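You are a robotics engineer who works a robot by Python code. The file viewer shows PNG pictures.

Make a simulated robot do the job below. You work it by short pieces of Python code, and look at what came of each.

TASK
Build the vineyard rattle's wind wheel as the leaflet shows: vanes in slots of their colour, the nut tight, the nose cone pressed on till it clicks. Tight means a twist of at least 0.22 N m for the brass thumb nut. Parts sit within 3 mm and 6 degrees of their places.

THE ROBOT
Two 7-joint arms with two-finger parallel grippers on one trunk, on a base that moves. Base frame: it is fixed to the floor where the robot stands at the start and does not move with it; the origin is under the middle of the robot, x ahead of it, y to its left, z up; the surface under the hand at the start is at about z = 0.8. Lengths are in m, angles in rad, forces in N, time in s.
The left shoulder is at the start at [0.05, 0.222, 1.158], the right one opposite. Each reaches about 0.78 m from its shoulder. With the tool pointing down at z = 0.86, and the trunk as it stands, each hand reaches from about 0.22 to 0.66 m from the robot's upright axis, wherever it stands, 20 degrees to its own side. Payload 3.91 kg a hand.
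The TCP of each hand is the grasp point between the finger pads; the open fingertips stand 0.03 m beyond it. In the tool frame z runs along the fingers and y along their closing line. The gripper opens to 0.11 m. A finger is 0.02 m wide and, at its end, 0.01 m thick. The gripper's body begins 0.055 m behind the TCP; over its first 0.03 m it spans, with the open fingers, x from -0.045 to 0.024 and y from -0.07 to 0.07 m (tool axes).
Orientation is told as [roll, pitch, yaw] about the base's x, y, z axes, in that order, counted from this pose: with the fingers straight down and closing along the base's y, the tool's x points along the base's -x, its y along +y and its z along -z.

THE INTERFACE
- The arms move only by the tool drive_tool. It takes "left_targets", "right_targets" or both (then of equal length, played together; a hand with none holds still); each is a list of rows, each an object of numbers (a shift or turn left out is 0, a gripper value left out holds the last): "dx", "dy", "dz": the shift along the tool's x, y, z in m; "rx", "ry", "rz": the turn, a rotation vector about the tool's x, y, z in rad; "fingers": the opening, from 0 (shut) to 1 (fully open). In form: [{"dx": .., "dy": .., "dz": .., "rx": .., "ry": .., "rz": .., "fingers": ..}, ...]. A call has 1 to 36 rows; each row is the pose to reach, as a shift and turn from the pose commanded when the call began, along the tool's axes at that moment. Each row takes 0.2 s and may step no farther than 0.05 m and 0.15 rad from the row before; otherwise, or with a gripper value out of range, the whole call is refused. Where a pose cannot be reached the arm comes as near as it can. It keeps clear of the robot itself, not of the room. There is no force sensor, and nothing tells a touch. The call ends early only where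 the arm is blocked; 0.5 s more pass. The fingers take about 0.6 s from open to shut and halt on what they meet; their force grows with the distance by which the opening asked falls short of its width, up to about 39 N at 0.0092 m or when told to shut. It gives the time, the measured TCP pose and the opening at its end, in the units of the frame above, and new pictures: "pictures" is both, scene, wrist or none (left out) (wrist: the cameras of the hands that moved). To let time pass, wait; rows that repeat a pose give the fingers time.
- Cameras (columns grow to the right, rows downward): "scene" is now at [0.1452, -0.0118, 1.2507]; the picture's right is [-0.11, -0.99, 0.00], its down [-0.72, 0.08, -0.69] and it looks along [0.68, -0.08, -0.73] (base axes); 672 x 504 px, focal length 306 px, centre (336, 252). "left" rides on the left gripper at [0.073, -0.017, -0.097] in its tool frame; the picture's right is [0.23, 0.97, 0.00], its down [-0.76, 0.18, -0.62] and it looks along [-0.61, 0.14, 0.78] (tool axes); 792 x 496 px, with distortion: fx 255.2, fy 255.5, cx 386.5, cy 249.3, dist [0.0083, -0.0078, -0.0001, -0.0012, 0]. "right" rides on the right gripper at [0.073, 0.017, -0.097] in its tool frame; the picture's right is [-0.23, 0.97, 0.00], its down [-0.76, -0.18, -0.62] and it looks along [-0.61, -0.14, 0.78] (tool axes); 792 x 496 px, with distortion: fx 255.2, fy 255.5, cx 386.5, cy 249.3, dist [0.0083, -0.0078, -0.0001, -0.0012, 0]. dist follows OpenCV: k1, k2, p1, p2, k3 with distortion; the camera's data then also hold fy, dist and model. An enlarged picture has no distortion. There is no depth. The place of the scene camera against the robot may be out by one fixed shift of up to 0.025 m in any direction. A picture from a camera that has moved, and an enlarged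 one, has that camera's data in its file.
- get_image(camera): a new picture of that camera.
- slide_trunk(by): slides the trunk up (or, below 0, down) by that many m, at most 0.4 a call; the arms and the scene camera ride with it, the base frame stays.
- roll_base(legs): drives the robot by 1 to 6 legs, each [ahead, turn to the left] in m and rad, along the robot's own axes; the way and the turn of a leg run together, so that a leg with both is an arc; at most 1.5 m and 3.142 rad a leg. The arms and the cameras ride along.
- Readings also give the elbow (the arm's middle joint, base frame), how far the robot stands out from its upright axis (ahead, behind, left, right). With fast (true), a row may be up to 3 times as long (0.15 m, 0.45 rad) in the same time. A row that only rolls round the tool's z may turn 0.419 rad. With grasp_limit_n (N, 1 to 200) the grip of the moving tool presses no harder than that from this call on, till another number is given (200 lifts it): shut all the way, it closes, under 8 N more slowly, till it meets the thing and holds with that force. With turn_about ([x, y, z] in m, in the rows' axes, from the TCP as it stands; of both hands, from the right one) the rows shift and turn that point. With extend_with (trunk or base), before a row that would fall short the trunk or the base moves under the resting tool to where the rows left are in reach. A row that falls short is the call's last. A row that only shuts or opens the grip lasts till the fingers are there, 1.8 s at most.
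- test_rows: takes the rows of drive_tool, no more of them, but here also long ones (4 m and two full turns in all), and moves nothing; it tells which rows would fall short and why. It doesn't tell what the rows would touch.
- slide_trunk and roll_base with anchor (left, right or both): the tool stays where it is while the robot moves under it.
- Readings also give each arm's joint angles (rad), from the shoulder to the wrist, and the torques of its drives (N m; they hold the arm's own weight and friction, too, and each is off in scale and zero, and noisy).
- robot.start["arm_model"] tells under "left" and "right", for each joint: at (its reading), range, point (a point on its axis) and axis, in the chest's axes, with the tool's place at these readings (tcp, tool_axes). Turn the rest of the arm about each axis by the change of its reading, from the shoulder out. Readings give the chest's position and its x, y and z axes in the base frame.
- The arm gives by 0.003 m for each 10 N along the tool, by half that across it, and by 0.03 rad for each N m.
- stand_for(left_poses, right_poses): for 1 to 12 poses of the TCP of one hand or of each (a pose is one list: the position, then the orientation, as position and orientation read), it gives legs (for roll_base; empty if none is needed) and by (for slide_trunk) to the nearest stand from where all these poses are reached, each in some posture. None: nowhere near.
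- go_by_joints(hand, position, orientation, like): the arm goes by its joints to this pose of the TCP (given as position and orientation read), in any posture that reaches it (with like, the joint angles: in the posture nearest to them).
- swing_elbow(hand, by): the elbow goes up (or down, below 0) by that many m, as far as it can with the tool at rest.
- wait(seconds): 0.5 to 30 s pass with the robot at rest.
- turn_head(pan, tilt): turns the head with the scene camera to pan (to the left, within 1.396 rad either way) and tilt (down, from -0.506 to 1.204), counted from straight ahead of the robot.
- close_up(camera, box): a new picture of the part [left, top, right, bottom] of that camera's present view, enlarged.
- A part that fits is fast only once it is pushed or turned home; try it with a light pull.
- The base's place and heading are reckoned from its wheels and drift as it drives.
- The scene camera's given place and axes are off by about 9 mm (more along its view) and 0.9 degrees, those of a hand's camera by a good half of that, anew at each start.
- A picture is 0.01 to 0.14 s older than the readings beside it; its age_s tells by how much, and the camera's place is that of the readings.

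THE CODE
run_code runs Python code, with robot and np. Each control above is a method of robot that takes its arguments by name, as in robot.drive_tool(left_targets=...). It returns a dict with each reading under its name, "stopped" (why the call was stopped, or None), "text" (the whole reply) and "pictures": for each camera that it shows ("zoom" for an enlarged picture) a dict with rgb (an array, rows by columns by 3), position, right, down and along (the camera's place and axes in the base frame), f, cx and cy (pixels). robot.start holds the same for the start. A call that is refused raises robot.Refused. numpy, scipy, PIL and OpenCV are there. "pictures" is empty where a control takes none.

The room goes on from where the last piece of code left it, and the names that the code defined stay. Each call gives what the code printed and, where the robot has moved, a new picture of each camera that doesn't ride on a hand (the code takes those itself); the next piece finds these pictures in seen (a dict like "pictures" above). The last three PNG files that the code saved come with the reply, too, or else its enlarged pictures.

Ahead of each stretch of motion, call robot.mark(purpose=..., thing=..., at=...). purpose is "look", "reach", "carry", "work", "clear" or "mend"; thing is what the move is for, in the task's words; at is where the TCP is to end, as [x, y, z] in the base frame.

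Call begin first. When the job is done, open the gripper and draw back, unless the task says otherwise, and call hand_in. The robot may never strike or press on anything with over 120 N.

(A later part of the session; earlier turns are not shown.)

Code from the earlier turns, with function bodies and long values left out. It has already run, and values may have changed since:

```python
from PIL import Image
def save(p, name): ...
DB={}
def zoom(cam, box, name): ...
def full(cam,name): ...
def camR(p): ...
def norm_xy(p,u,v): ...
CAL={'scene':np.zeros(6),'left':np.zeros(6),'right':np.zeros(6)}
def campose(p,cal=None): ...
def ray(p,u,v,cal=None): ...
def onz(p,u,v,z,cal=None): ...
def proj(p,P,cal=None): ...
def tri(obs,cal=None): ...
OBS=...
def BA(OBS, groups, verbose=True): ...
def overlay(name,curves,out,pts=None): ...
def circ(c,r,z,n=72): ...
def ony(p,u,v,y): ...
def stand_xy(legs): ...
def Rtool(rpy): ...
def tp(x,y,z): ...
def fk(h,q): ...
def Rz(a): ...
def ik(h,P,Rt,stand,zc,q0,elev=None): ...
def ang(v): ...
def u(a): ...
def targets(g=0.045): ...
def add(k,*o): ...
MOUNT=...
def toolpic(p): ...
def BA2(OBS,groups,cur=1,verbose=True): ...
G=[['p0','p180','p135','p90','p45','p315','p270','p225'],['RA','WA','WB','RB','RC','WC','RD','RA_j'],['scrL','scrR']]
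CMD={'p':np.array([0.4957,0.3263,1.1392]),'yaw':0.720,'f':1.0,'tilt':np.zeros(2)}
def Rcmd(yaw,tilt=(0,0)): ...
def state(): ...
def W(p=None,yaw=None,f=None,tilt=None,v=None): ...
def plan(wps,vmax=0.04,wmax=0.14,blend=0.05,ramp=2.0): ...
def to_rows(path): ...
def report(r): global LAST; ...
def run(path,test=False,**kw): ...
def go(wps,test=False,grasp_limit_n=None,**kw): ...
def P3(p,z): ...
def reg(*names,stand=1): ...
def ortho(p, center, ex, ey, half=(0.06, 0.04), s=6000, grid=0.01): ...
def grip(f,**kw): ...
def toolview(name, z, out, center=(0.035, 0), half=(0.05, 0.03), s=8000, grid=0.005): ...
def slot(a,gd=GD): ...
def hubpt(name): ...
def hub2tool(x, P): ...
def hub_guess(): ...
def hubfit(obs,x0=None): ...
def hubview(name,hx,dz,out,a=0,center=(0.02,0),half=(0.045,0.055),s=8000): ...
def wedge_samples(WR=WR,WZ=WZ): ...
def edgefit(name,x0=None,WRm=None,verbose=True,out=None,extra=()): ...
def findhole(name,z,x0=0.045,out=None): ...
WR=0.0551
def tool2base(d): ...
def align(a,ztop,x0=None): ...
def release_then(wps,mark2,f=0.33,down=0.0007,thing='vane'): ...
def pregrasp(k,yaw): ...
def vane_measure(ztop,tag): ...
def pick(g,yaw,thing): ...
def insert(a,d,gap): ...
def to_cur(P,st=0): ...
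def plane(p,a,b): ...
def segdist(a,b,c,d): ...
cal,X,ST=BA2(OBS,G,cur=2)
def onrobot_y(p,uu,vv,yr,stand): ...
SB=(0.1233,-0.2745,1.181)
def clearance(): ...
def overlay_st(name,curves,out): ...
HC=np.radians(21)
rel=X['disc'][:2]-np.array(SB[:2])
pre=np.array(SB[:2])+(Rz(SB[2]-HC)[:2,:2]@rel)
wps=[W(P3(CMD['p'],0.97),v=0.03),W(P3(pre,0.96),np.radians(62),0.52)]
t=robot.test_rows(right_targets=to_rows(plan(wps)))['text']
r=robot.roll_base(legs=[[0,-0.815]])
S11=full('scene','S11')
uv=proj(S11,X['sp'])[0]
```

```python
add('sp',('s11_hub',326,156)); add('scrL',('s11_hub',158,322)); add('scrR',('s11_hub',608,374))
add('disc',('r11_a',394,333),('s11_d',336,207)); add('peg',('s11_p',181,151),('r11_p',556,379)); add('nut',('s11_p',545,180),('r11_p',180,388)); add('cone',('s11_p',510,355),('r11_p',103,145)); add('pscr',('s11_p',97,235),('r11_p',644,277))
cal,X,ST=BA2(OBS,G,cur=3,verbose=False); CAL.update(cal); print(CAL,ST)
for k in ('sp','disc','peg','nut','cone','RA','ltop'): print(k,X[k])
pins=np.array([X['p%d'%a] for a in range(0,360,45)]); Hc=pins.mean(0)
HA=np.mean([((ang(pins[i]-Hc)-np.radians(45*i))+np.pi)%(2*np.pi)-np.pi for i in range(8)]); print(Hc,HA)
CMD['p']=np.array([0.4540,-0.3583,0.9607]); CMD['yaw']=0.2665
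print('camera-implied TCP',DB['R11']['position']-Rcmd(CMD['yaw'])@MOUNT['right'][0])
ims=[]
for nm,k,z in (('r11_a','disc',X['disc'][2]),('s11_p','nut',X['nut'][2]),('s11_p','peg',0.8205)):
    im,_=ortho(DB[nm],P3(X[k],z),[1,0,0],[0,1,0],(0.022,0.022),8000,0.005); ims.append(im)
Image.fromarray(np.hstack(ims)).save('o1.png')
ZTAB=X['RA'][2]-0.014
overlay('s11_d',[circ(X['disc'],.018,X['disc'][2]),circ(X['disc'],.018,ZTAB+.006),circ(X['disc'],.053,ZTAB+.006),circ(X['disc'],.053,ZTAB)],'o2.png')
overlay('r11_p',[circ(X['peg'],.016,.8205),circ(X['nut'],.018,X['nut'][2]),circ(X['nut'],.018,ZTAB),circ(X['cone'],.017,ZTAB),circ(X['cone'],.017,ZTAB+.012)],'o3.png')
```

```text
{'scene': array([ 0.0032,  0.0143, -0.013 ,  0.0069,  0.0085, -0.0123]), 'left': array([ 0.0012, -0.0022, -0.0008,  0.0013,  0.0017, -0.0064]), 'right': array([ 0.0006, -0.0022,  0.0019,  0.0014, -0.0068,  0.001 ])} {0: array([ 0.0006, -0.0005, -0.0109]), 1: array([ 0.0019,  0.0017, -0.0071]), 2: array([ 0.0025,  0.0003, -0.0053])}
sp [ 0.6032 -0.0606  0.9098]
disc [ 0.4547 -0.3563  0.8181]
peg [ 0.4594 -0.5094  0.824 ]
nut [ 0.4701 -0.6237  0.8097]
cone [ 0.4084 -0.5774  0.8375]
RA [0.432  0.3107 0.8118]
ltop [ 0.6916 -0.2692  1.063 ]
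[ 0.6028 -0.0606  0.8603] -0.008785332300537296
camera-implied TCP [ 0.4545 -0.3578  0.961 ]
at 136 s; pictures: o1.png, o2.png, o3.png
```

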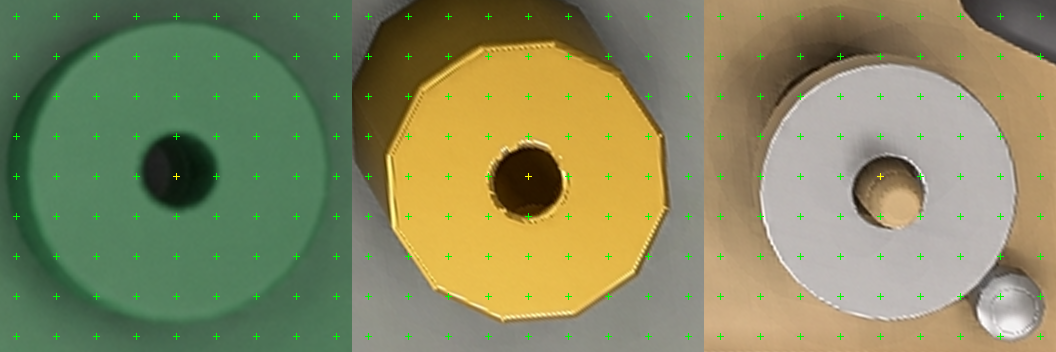

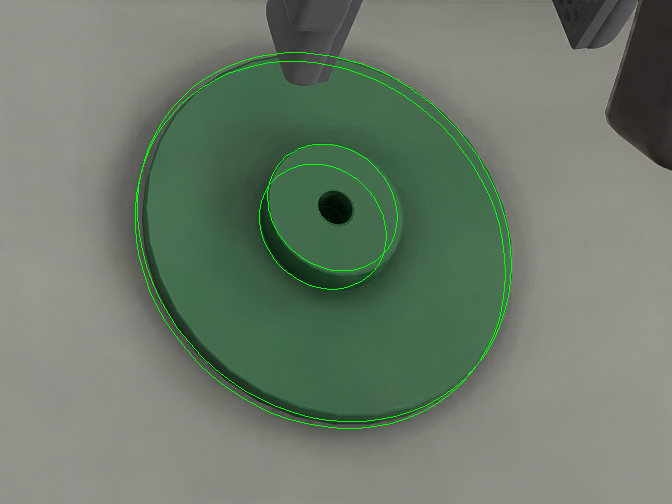

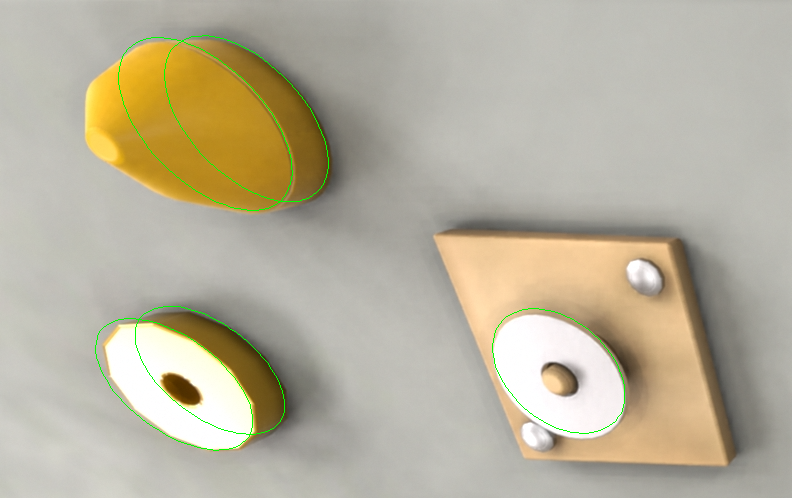

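```python
t=onz(toolpic(DB['r11_a']),394,333,CMD['p'][2]-X['disc'][2]); g=CMD['p']+tool2base(t+[0,0.0006,0]); print(t,g)
robot.mark(purpose='reach',thing='green disc',at=list(P3(g,0.8385)))
go([W(P3(g,0.87),v=0.035),W(P3(g,0.8385),f=0.47,v=0.015)],blend=0.015); r=grip(0.0)
zoom('right',[215,60,560,330],'gd'); full('right','R12')
toolview('gd',0.0204,'o1.png',center=(0.005,0),half=(0.04,0.035));
```

```text
[-0.0022  0.0018  0.1426] [ 0.4556 -0.3554  0.8181]
rows 7
t 138.0 stopped None | pos [ 0.455  -0.3555  0.8384] err mm [-0.6 -0.1 -0.1] rot err [-0.001  0.006 -0.004] open 0.0515
   q [0.698, 0.953, -1.41, 2.149, -2.292, 1.382, -1.817] tau [7.25, 4.45, 3.55, 6.06, -0.1, 0.02, 0.19] elbow [0.4443, -0.6382, 1.0967] chest z 1.238
t 138.9 stopped None | pos [ 0.455  -0.3555  0.8385] err mm [-0.6 -0.1  0. ] rot err [-0.002  0.006 -0.001] open 0.0358
   q [0.696, 0.953, -1.41, 2.149, -2.293, 1.382, -1.815] tau [7.47, 4.02, 3.71, 6.24, 0.0, 0.11, 0.17] elbow [0.4443, -0.6382, 1.0967] chest z 1.238
at 139 s; pictures: scene, gd.png, R12.png, o1.png
```

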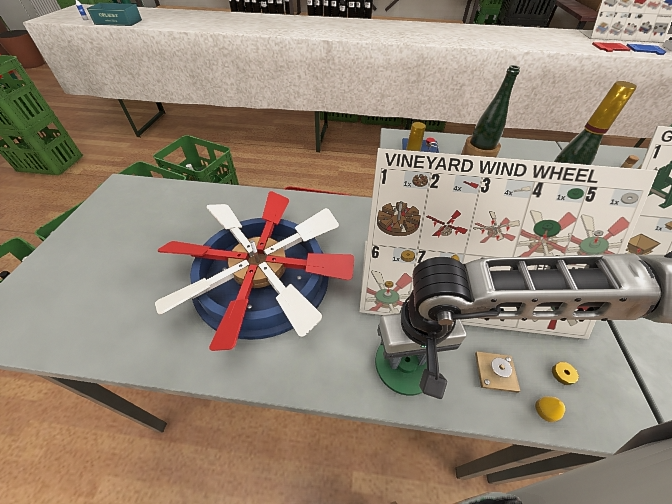

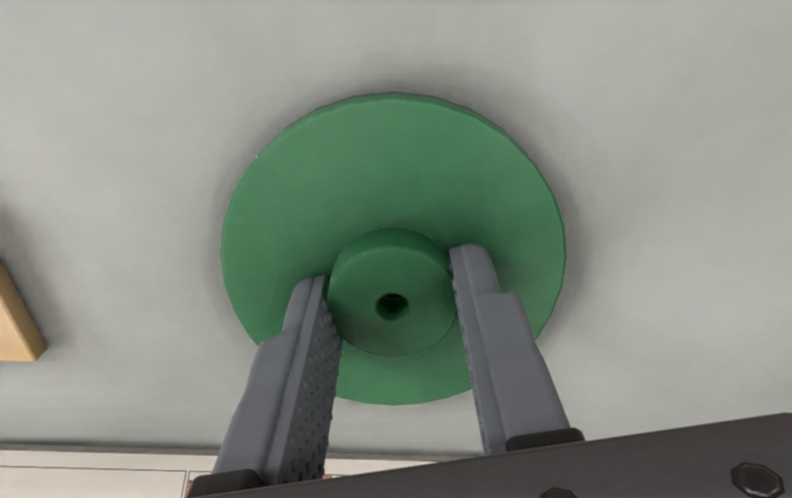

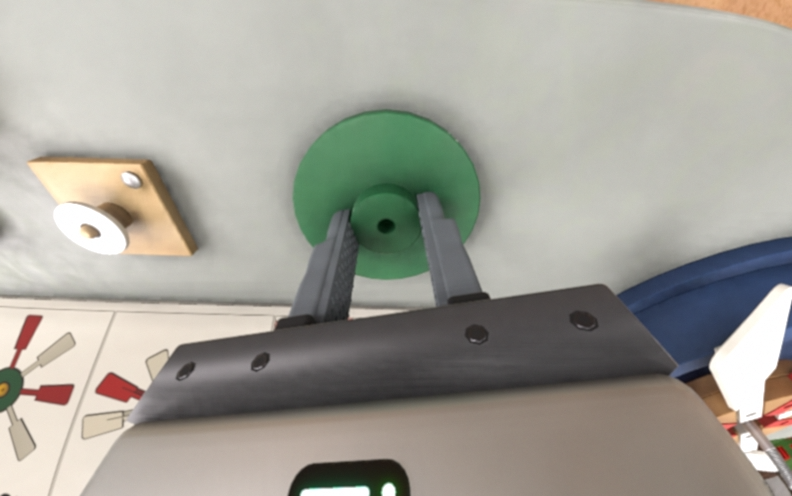

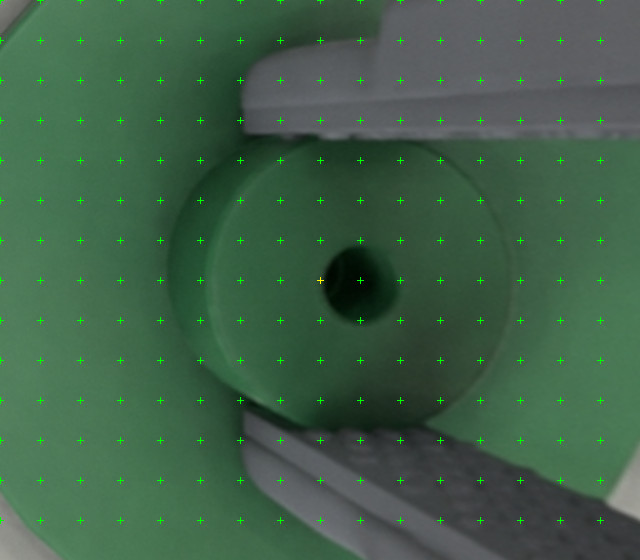

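```python
tgt=Hc-tool2base([-0.0002,-0.0006,0])
wps=[W(P3(CMD['p'],0.93),v=0.03),W([0.50,-0.21,0.975]),W(P3(tgt,0.975)),W(P3(tgt,0.956),v=0.015)]
t=robot.test_rows(right_targets=to_rows(plan(wps,blend=0.04)))['text']; print(t)
assert 'every row' in t
robot.mark(purpose='carry',thing='green disc',at=list(P3(tgt,0.904)))
go(wps,blend=0.04); clearance()
zoom('right',[190,0,600,290],'hd'); S=full('scene','S13'); uv=proj(S,X['sp'])[0]; zoom('scene',[uv[0]-56,uv[1]-40,uv[0]+56,uv[1]+44],'s13')
full('right','R13');
```

```text
every row is in reach
rows 15
t 142.4 stopped None | pos [ 0.6048 -0.0625  0.9555] err mm [ 2.4 -2.5 -0.5] rot err [ 0.003  0.003 -0.007] open 0.0358
   q [1.255, -0.047, -1.312, 0.901, -1.983, 1.578, -2.136] tau [15.53, -1.58, 3.98, 4.78, 0.04, -0.01, 0.09] elbow [0.5013, -0.3292, 1.1497] chest z 1.238
elbow [ 0.501 -0.332  1.151] wrist [ 0.604 -0.063  1.145] forearm axis to leaflet top 0.182
at 142 s; pictures: scene, S13.png, s13.png, R13.png
```

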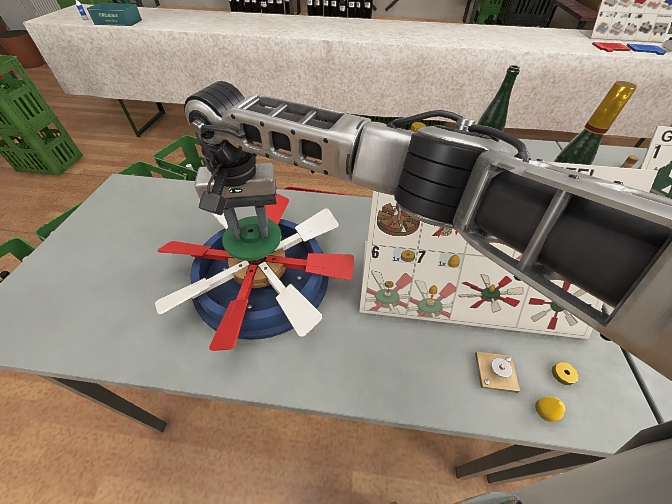

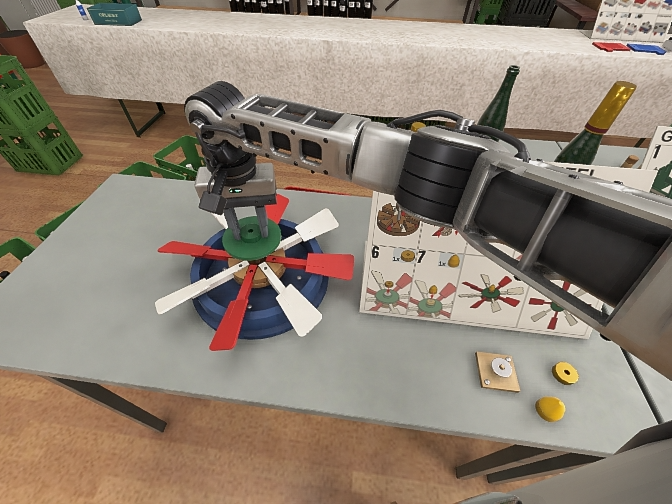

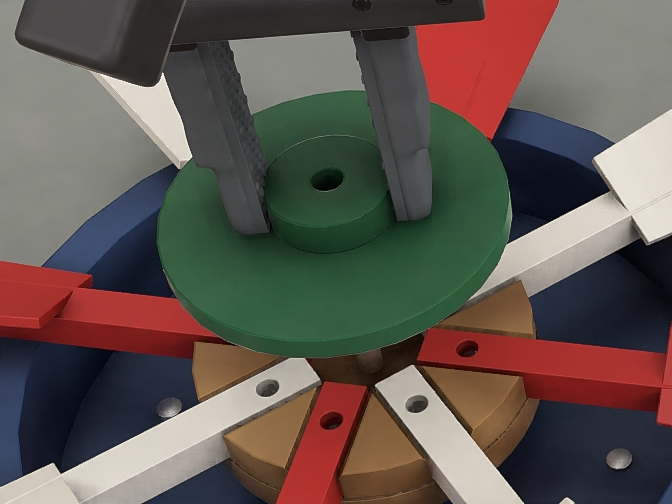

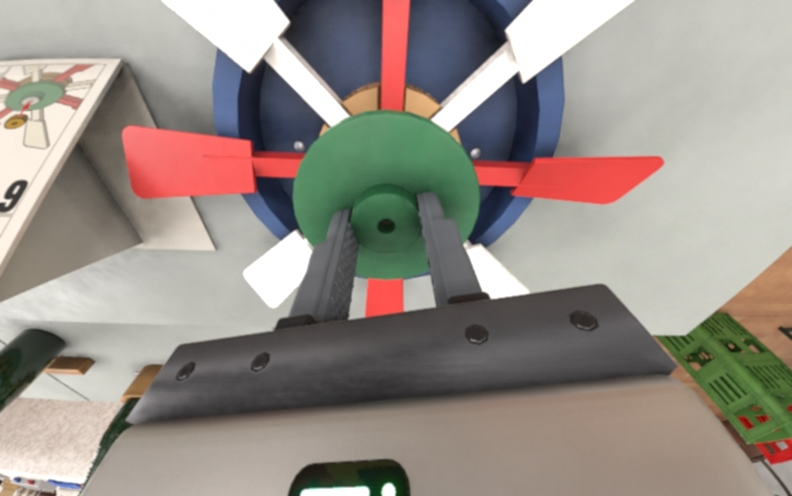

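```python
CMD['yaw']-=0.0045; CMD['p']=CMD['p']+[0.0013,-0.0008,0]
z=zoom('right',[270,70,500,245],'hd2')
hx=edgefit('hd2',WRm=WR,out='fit.png'); print(hub_guess())
for k in ('s90','s270'): print(k,proj(toolpic(z),hub2tool(hx,hubpt(k))).round(1))
print('screws in hub frame',[(Rz(-HA)@(X[k]-Hc)).round(4) for k in ('scrL','scrR')])
def scene_axis(name,feats,pt,zrel):
    # feats: (3D point, u, v); shifts the scene camera so that they match, then drops pt onto its height
    p=DB[name]; e=np.mean([np.array([a,b])-proj(p,P)[0] for P,a,b in feats],axis=0)
    return onz(p,pt[0]-e[0],pt[1]-e[1],zrel)
F=[(X['scrL'],169,407),(X['scrR'],619,458)]
for zz in (0.9345,0.9355): print('disc hole by scene camera, off the spindle mm',zz,((scene_axis('s13',F,(327,180),zz)-X['sp'])*1000).round(1))
save(z,'hd2.png')
```

```text
edge fit [ 0.002   0.0018  0.1029 -0.2704] n 31 rms px 1.48
[ 0.0008  0.0005  0.0957 -0.2708]
s90 [[649.3 225.2]]
s270 [[159.7 205.7]]
screws in hub frame [array([ 0.0002,  0.0798, -0.0486]), array([ 0.0005, -0.0799, -0.0486])]
disc hole by scene camera, off the spindle mm 0.9345 [ 1.7 -1.4 24.7]
disc hole by scene camera, off the spindle mm 0.9355 [ 0.7 -1.9 25.7]
at 142 s; pictures: fit.png, hd2.png
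```

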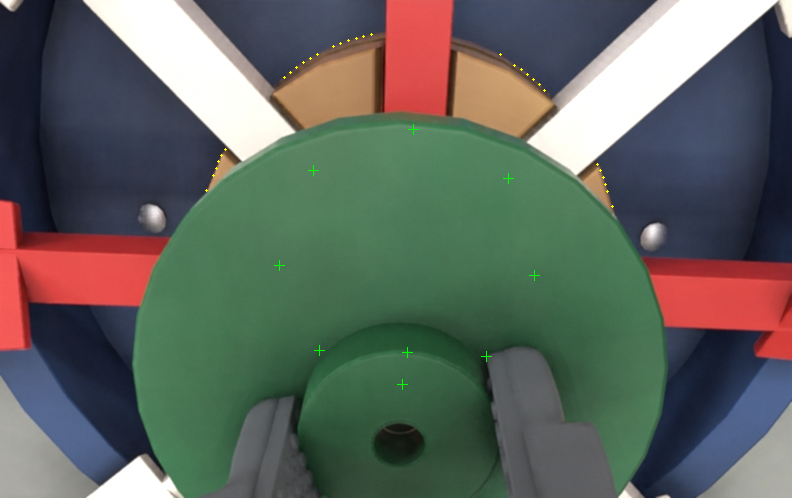

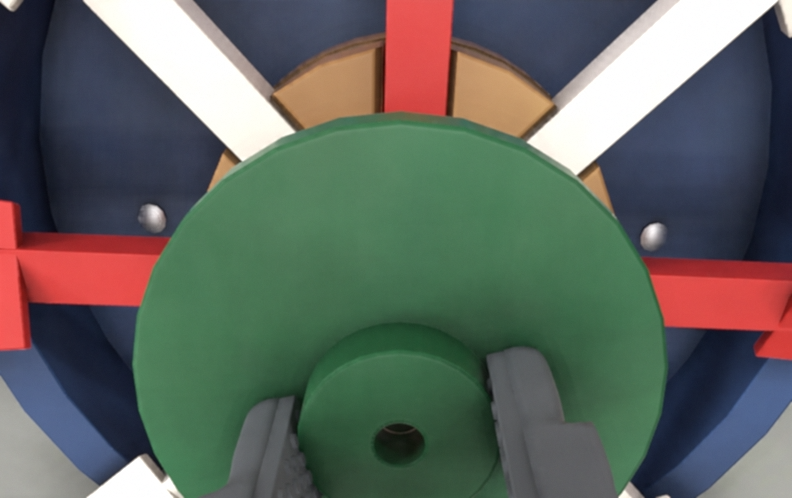

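```python
_hubpt=hubpt
def hubpt(name):
    if name[0]=='c':
        a,sg=name[1:-1],(1 if name[-1]=='+' else -1); return Rz(np.radians(int(a)))@np.array([0.0541,sg*0.0089,0.003])
    return _hubpt(name)
hx=hubfit([('hd2','s270',152,217),('hd2','s90',653,236),('hd2','c180+',377,46),('hd2','c180-',457,51),('hd2','c225-',275,98),('hd2','c135+',551,105)])
hx2=hubfit([('hd2','s270',152,217),('hd2','s90',653,236)])
hole=onz(toolpic(DB['hd2']),399,444,0.0204); print('hole',hole)
print('spindle top in tool',hub2tool(hx,hubpt('sp')),'base shift mm',tool2base(np.r_[hx[:2]-hole[:2],0])*1000)
```

```text
hub in tool [ 0.0004  0.0012  0.0966 -0.2689] guess [ 0.0008  0.0005  0.0957 -0.2708] res [ 3.1  0.5 -0.3  0.4 -1.7  2.5 -0.7  0.9 -2.1 -4.3  2.6  0.3]
hub in tool [ 0.001   0.0009  0.0951 -0.2688] guess [ 0.0008  0.0005  0.0957 -0.2708] res [0. 0. 0. 0.]
hole [ 0.     -0.0003  0.0204]
spindle top in tool [[0.0004 0.0012 0.0471]] base shift mm [-0.7261  1.3897  0.    ]
at 142 s; pictures: none, as the robot has not moved
```

```python
p0=CMD['p']+[-0.001,0.0013,0]
go([W(p0-[0,0,0.002],v=0.003),W(p0-[0,0,0.013],v=0.004)],blend=0.002)
z=zoom('right',[270,70,500,245],'hd3'); zoom('scene',[uv[0]-56,uv[1]-40,uv[0]+56,uv[1]+44],'s13');
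```

```text
rows 6
t 143.8 stopped None | pos [ 0.6032 -0.0608  0.9434] err mm [ 0.5 -1.3  0.4] rot err [ 0.003  0.003 -0.002] open 0.0358
   q [1.237, -0.056, -1.325, 0.885, -1.99, 1.553, -2.138] tau [14.99, -1.7, 4.04, 5.02, -0.06, -0.01, 0.16] elbow [0.4998, -0.3309, 1.1445] chest z 1.238
at 144 s; pictures: scene, hd3.png, s13.png
```

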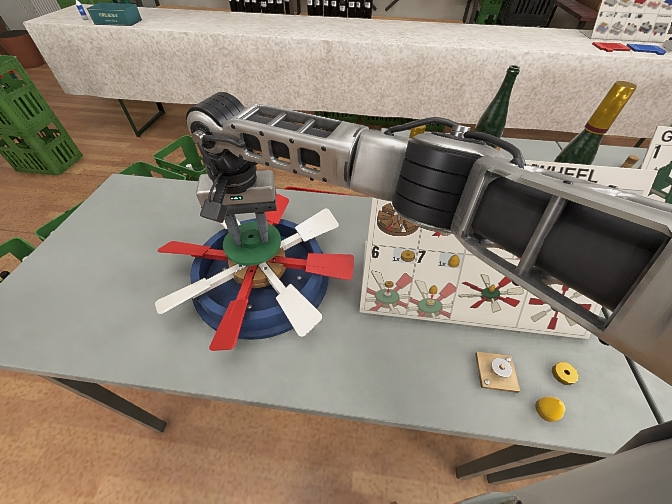

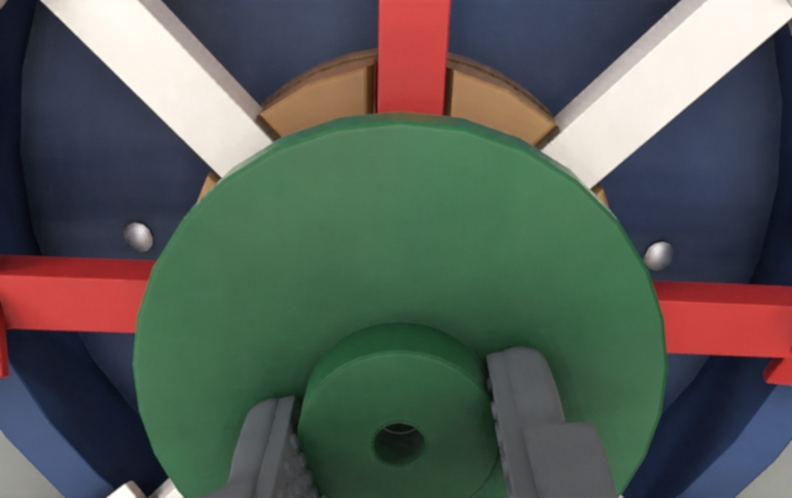

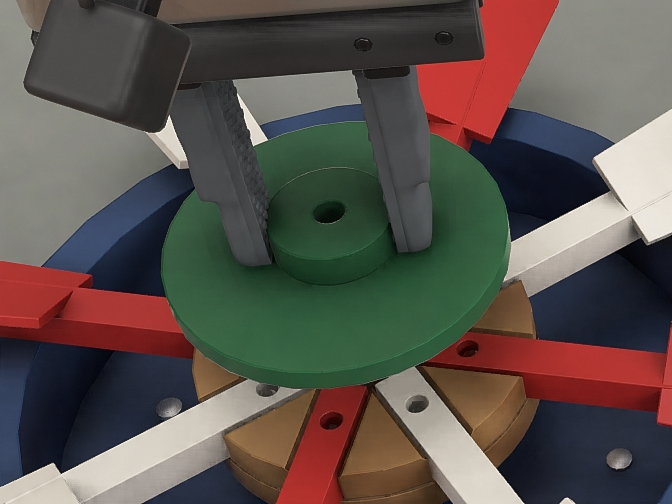

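```python
go([W(P3(CMD['p'],0.9035))],vmax=0.008)
z=zoom('right',[215,60,560,330],'hd4'); zoom('scene',[uv[0]-56,uv[1]-40,uv[0]+56,uv[1]+44],'s13');
```

```text
rows 7
t 145.5 stopped None | pos [ 0.6028 -0.0605  0.9043] err mm [ 0.1 -1.   0.8] rot err [ 0.001  0.002 -0.   ] open 0.0358
   q [1.187, -0.091, -1.358, 0.791, -2.011, 1.47, -2.178] tau [14.46, -1.13, 3.26, 5.6, 0.04, 0.0, 0.22] elbow [0.4875, -0.3223, 1.1295] chest z 1.238
at 146 s; pictures: scene, hd4.png, s13.png
```

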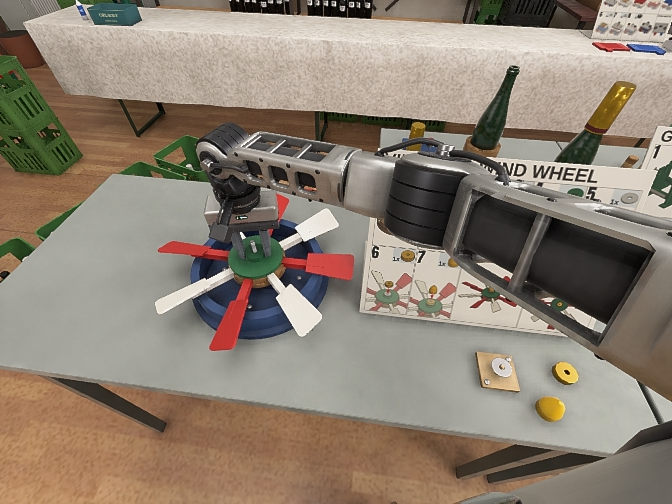

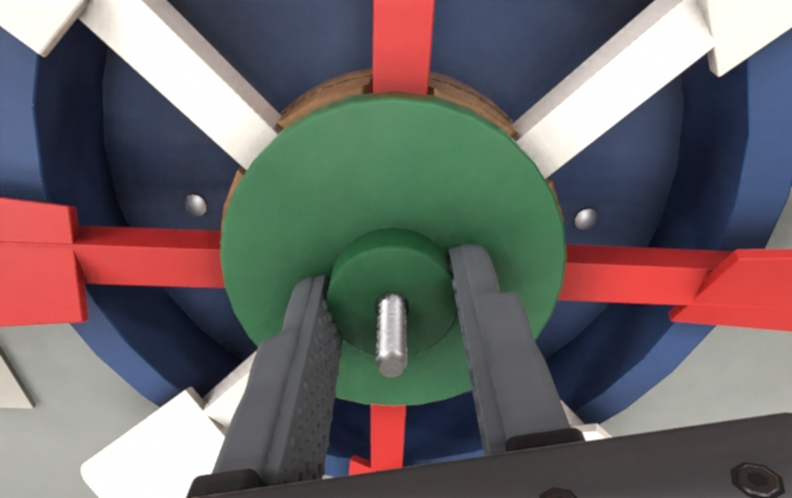

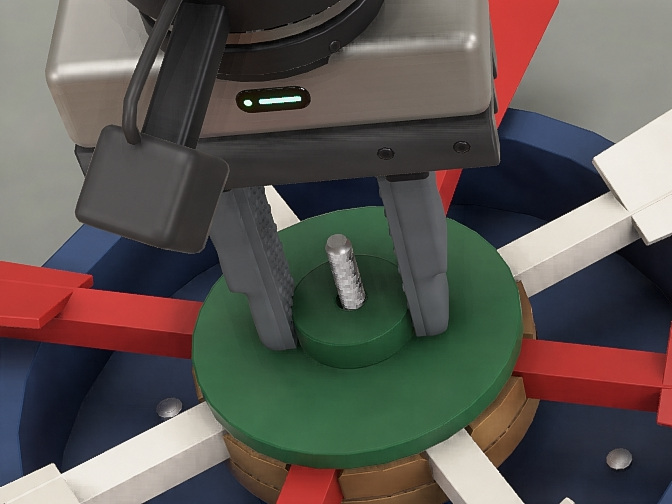

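```python
HUBCMD=CMD['p'].copy()
def let_go(f,thing):
    robot.mark(purpose='clear',thing=thing,at=list(CMD['p']+[0,0,0.05])); grip(f)
g=X['peg']+[0.0005,-0.0003,0]
wps=[W(P3(CMD['p'],0.965),v=0.03),W([0.49,-0.23,0.965]),W(P3(g,0.92),f=0.45),W(P3(g,0.875),v=0.025)]
t=robot.test_rows(right_targets=to_rows(plan(wps,blend=0.04)))['text']; print(t)
assert 'every row' in t
let_go(0.47,'green disc')
robot.mark(purpose='reach',thing='washer',at=list(P3(g,0.846)))
go(wps,blend=0.04)
z=zoom('right',[300,130,480,250],'pw'); zoom('scene',[uv[0]-56,uv[1]-30,uv[0]+56,uv[1]+54],'s14')
toolview('pw',0.875-0.8215,'o1.png',center=(0.0,0),half=(0.03,0.03));
```

```text
every row is in reach
t 146.1 stopped None | pos [ 0.6027 -0.0604  0.9039] err mm [-0.  -0.9  0.4] rot err [-0.001 -0.     0.001] open 0.0518
   q [1.187, -0.091, -1.36, 0.791, -2.012, 1.47, -2.176] tau [14.12, -0.85, 2.97, 5.13, -0.03, 0.07, 0.21] elbow [0.4875, -0.3223, 1.1295] chest z 1.238
rows 18
t 150.2 stopped None | pos [ 0.4597 -0.5099  0.8736] err mm [-0.2 -0.2 -1.4] rot err [-0.001  0.002  0.   ] open 0.0505
   q [0.621, 1.555, -1.384, 2.295, -2.143, 1.037, -2.14] tau [4.01, 7.05, 3.39, 4.82, -0.11, 0.09, 0.22] elbow [0.3748, -0.7378, 1.2199] chest z 1.2377
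at 150 s; pictures: scene, pw.png, s14.png, o1.png
```

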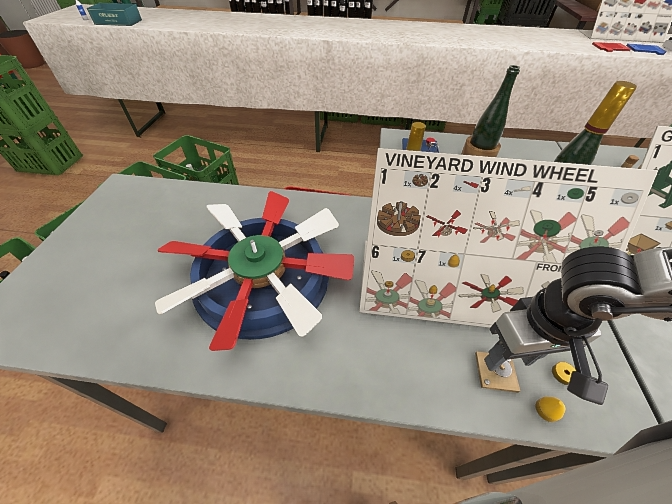

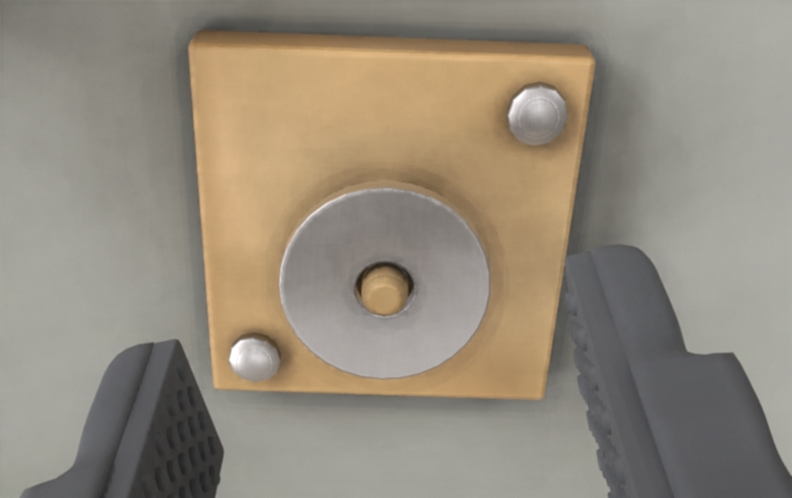

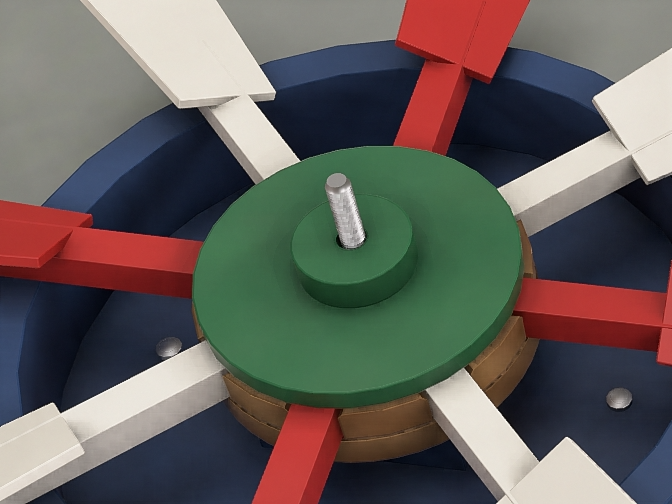

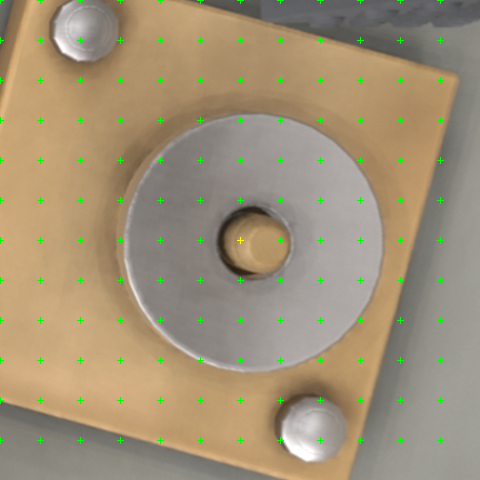

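```python
g=CMD['p']+tool2base([-0.001,0.0003,0])
robot.mark(purpose='reach',thing='washer',at=list(P3(g,0.846)))
go([W(P3(g,0.846),f=0.38)],vmax=0.012); r=grip(0.0)
z=zoom('right',[300,165,480,278],'gw')
toolview('gw',0.024,'o1.png',center=(0.0,0),half=(0.03,0.03));
```

```text
rows 5
t 151.6 stopped None | pos [ 0.46   -0.509   0.8441] err mm [-0.8  0.1 -1.9] rot err [-0.001  0.003 -0.001] open 0.0418
   q [0.579, 1.489, -1.414, 2.222, -2.21, 0.995, -2.117] tau [4.68, 8.09, 3.01, 5.5, -0.03, 0.05, 0.23] elbow [0.3798, -0.7273, 1.2039] chest z 1.2377
t 152.2 stopped None | pos [ 0.46   -0.5091  0.8441] err mm [-0.8  0.  -1.9] rot err [-0.001  0.003 -0.001] open 0.0297
   q [0.579, 1.489, -1.414, 2.222, -2.21, 0.995, -2.117] tau [4.48, 7.33, 3.22, 5.06, -0.05, 0.07, 0.12] elbow [0.3774, -0.7299, 1.2028] chest z 1.2377
at 152 s; pictures: scene, gw.png, o1.png
```

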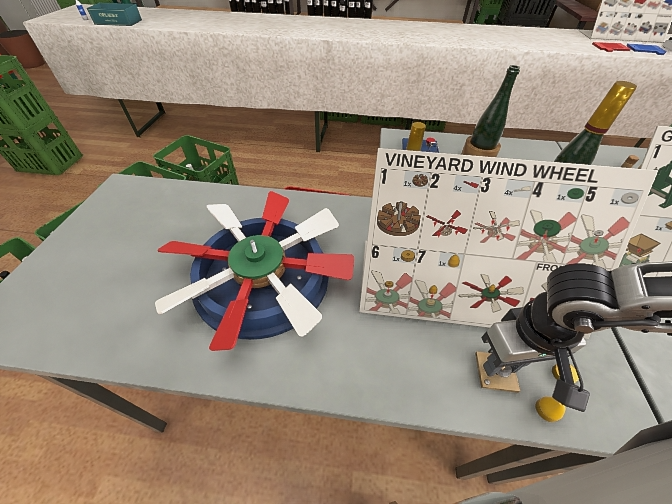

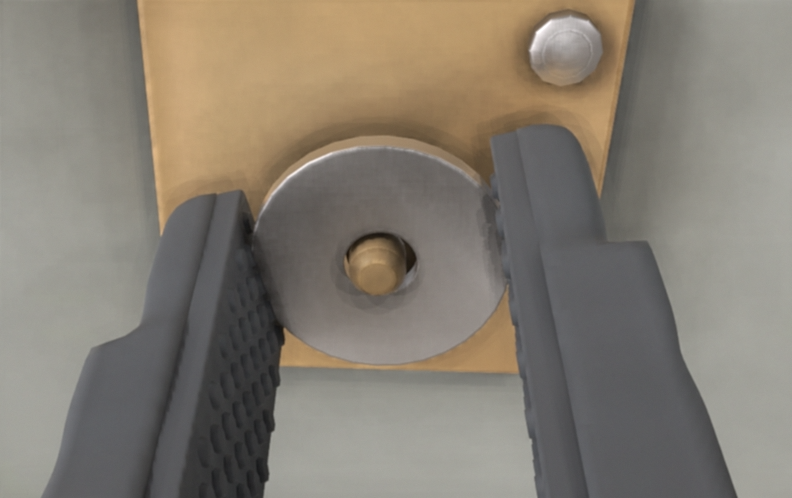

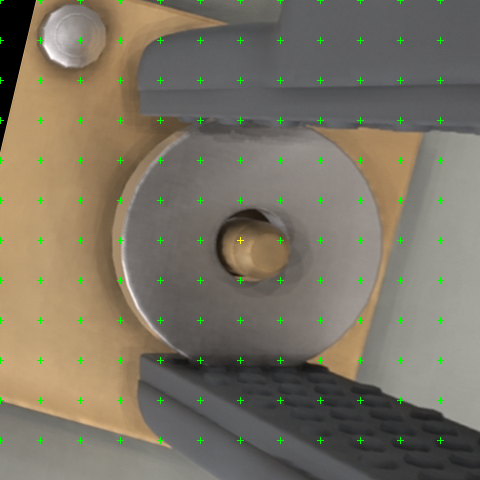

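```python
tgt=HUBCMD-tool2base([-0.0007,0,0])
wps=[W(P3(CMD['p'],0.915),v=0.02),W([0.49,-0.23,0.965]),W(P3(tgt,0.975)),W(P3(tgt,0.941),v=0.015)]
t=robot.test_rows(right_targets=to_rows(plan(wps,blend=0.035)))['text']; print(t)
assert 'every row' in t
robot.mark(purpose='carry',thing='washer',at=list(P3(tgt,0.915)))
go(wps,blend=0.035)
z=zoom('right',[270,110,500,255],'hw'); zoom('scene',[uv[0]-56,uv[1]-40,uv[0]+56,uv[1]+44],'s15')
toolview('hw',0.023,'o1.png',center=(0.0,0),half=(0.03,0.03));
```

```text
every row is in reach
rows 19
t 156.3 stopped None | pos [ 0.6017 -0.0611  0.9411] err mm [-0.3 -1.4  0.1] rot err [-0.001  0.003 -0.001] open 0.0297
   q [1.232, -0.056, -1.323, 0.887, -1.995, 1.557, -2.136] tau [14.75, -1.35, 4.13, 5.57, -0.14, -0.01, 0.21] elbow [0.4987, -0.3306, 1.1456] chest z 1.2379
at 156 s; pictures: scene, hw.png, s15.png, o1.png
```

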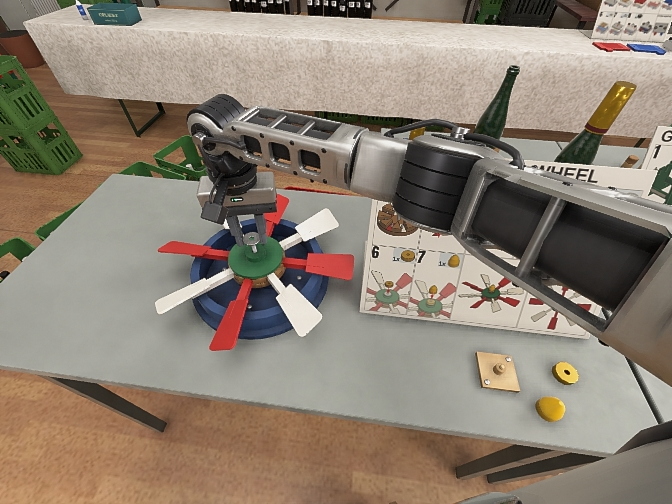

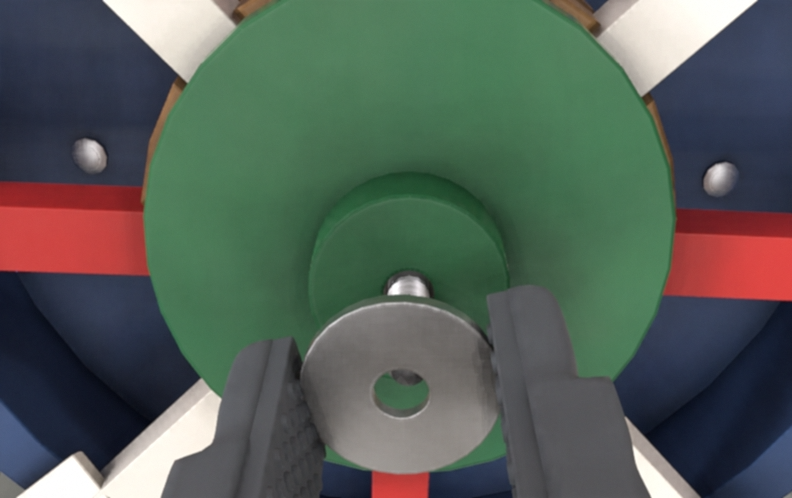

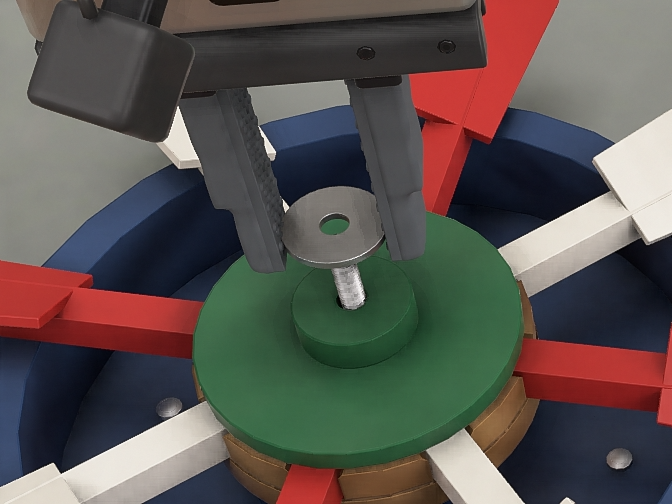

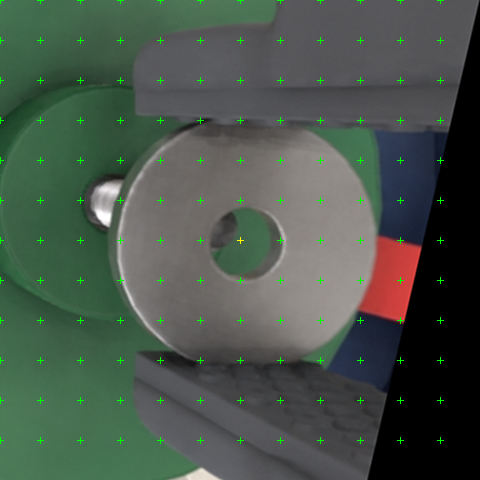

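```python
def hubpt(name):
    if name=='s90': return np.array([0.0002,0.0798,-0.0486])
    if name=='s270': return np.array([0.0005,-0.0799,-0.0486])
    return _hubpt(name)
hx=hubfit([('hw','s270',89,156),('hw','s90',720,179)])
hole=onz(toolpic(DB['hw']),401,394,0.023); print('hole',hole,'base shift mm',tool2base(np.r_[hx[:2]-hole[:2],0])*1000)
print('spindle tip predicted',proj(toolpic(DB['hw']),hub2tool(hx,hubpt('sp'))))
print('tip far edge seen',onz(toolpic(DB['hw']),406,385,hx[2]-0.0495))
for zz in (0.917,0.918): print('scene: washer off the spindle mm',zz,((scene_axis('s15',F,(335,224),zz)-X['sp'])*1000).round(1))
print('ref: spindle by scene',((scene_axis('s13',F,(339,241),X['sp'][2])-X['sp'])*1000).round(1))
```

```text
hub in tool [-0.0016  0.0005  0.08   -0.2699] guess [-0.0005 -0.001   0.0807 -0.2708] res [0. 0. 0. 0.]
hole [-0.0009 -0.0003  0.023 ] base shift mm [0.4785 1.0459 0.    ]
spindle tip predicted [[407.4217 371.5952]]
tip far edge seen [-0.0041 -0.0003  0.0305]
scene: washer off the spindle mm 0.917 [ 0.1 -0.8  7.2]
scene: washer off the spindle mm 0.918 [-0.8 -1.2  8.2]
ref: spindle by scene [-0.3 -0.7  0. ]
at 156 s; pictures: none, as the robot has not moved
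```

```python
p0=CMD['p']+[0.0001,0.0007,0]
go([W(p0-[0,0,0.002],v=0.003),W(P3(p0,0.9158),v=0.005)],blend=0.002)
z=zoom('right',[270,110,500,275],'hw2'); zoom('scene',[uv[0]-56,uv[1]-40,uv[0]+56,uv[1]+44],'s15');
```

```text
rows 8
t 158.2 stopped None | pos [ 0.6017 -0.0597  0.9163] err mm [-0.4 -0.7  0.5] rot err [-0.     0.001 -0.001] open 0.0297
   q [1.201, -0.08, -1.346, 0.826, -2.011, 1.501, -2.161] tau [14.43, -1.5, 3.62, 5.67, 0.18, 0.06, 0.26] elbow [0.4895, -0.3243, 1.1377] chest z 1.2379
at 158 s; pictures: scene, hw2.png, s15.png
```

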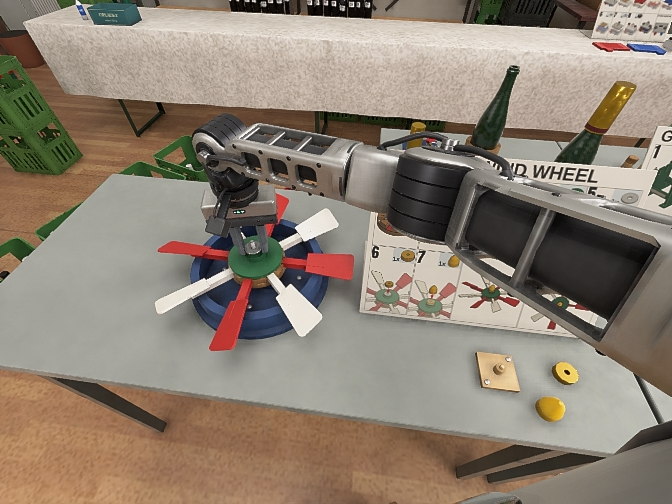

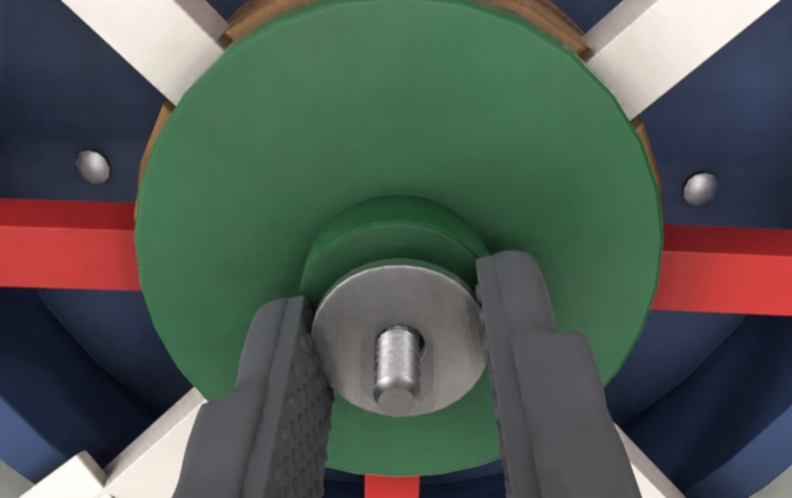

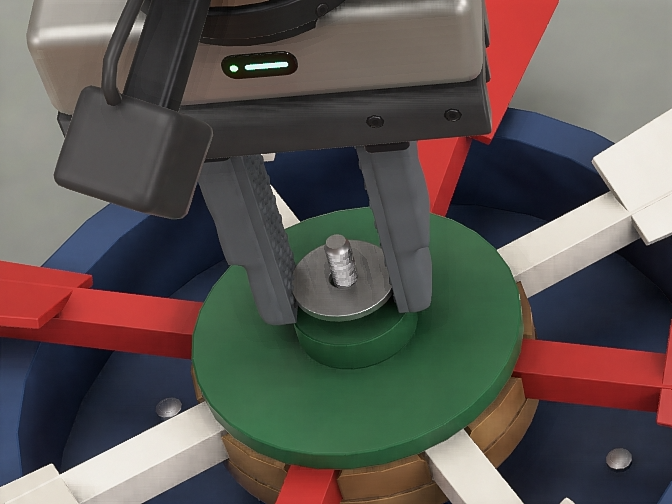

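```python
g=X['nut']+[0,-0.0004,0]; yaw=np.radians(-26)
wps=[W(P3(CMD['p'],0.965),v=0.03),W([0.49,-0.23,0.965],np.radians(5)),W([0.465,-0.50,0.92],np.radians(-18)),W(P3(g,0.905),yaw,f=0.47),W(P3(g,0.862),v=0.025)]
t=robot.test_rows(right_targets=to_rows(plan(wps,blend=0.04)))['text']; print(t)
assert 'every row' in t
let_go(0.42,'washer')
robot.mark(purpose='reach',thing='brass thumb nut',at=list(P3(g,0.832)))
go(wps,blend=0.04)
z=zoom('right',[300,130,480,250],'pn'); zoom('scene',[uv[0]-56,uv[1]-30,uv[0]+56,uv[1]+54],'s16')
toolview('pn',0.862-0.8105,'o1.png',center=(0.0,0),half=(0.03,0.03));
```

```text
every row is in reach
t 158.7 stopped None | pos [ 0.5999 -0.06    0.916 ] err mm [-2.2 -1.   0.2] rot err [-0.     0.001  0.001] open 0.046
   q [1.199, -0.079, -1.347, 0.833, -2.011, 1.503, -2.155] tau [14.86, -0.91, 3.9, 4.94, -0.02, 0.11, 0.11] elbow [0.4916, -0.3234, 1.1353] chest z 1.2379
rows 20
t 163.1 stopped None | pos [ 0.4696 -0.6256  0.8627] err mm [-0.5 -1.5  0.7] rot err [ 0.002  0.004 -0.   ] open 0.0517
   q [0.559, 1.784, -1.473, 2.079, -1.909, 0.705, -1.861] tau [2.95, 9.46, 3.62, 4.24, 0.02, 0.13, 0.15] elbow [0.3357, -0.7505, 1.2739] chest z 1.2384
at 163 s; pictures: scene, pn.png, s16.png, o1.png
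```

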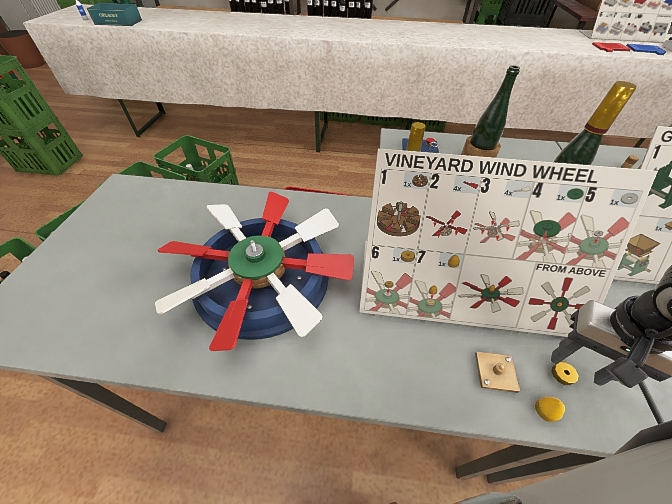

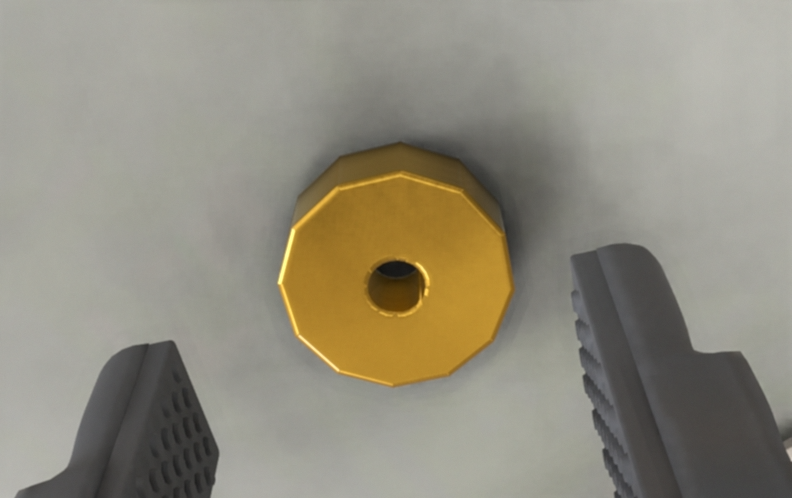

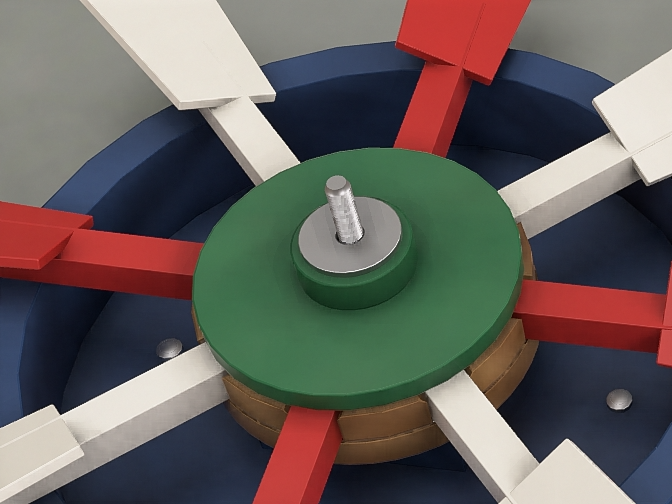

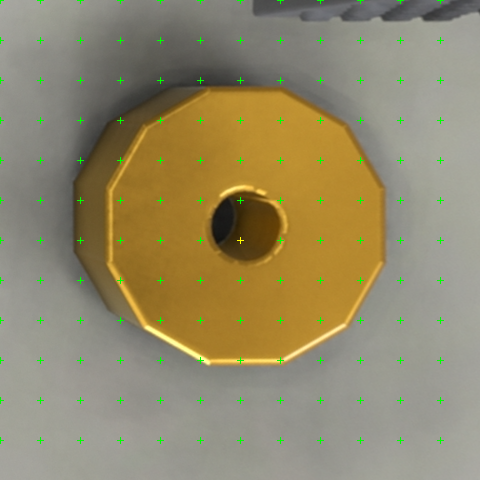

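```python
g=CMD['p']+tool2base([-0.0008,0.0021,0])
robot.mark(purpose='reach',thing='brass thumb nut',at=list(P3(g,0.832)))
go([W(P3(g,0.832),f=0.41)],vmax=0.012); r=grip(0.0)
z=zoom('right',[300,165,480,278],'gn')
toolview('gn',0.0223,'o1.png',center=(0.0,0),half=(0.03,0.03));
```

```text
rows 5
t 164.4 stopped None | pos [ 0.4702 -0.6254  0.8326] err mm [-1.5 -2.8  0.6] rot err [ 0.002  0.007 -0.   ] open 0.0461
   q [0.531, 1.693, -1.499, 2.0, -1.97, 0.667, -1.817] tau [3.36, 9.34, 3.29, 3.59, -0.07, 0.04, 0.18] elbow [0.3488, -0.7436, 1.2537] chest z 1.2384
t 165.2 stopped None | pos [ 0.4703 -0.6255  0.8326] err mm [-1.4 -2.9  0.6] rot err [ 0.002  0.007 -0.   ] open 0.0343
   q [0.531, 1.693, -1.499, 2.0, -1.97, 0.667, -1.815] tau [3.38, 10.05, 3.22, 4.08, -0.07, -0.02, 0.21] elbow [0.3488, -0.7436, 1.2537] chest z 1.2384
at 165 s; pictures: scene, gn.png, o1.png
```

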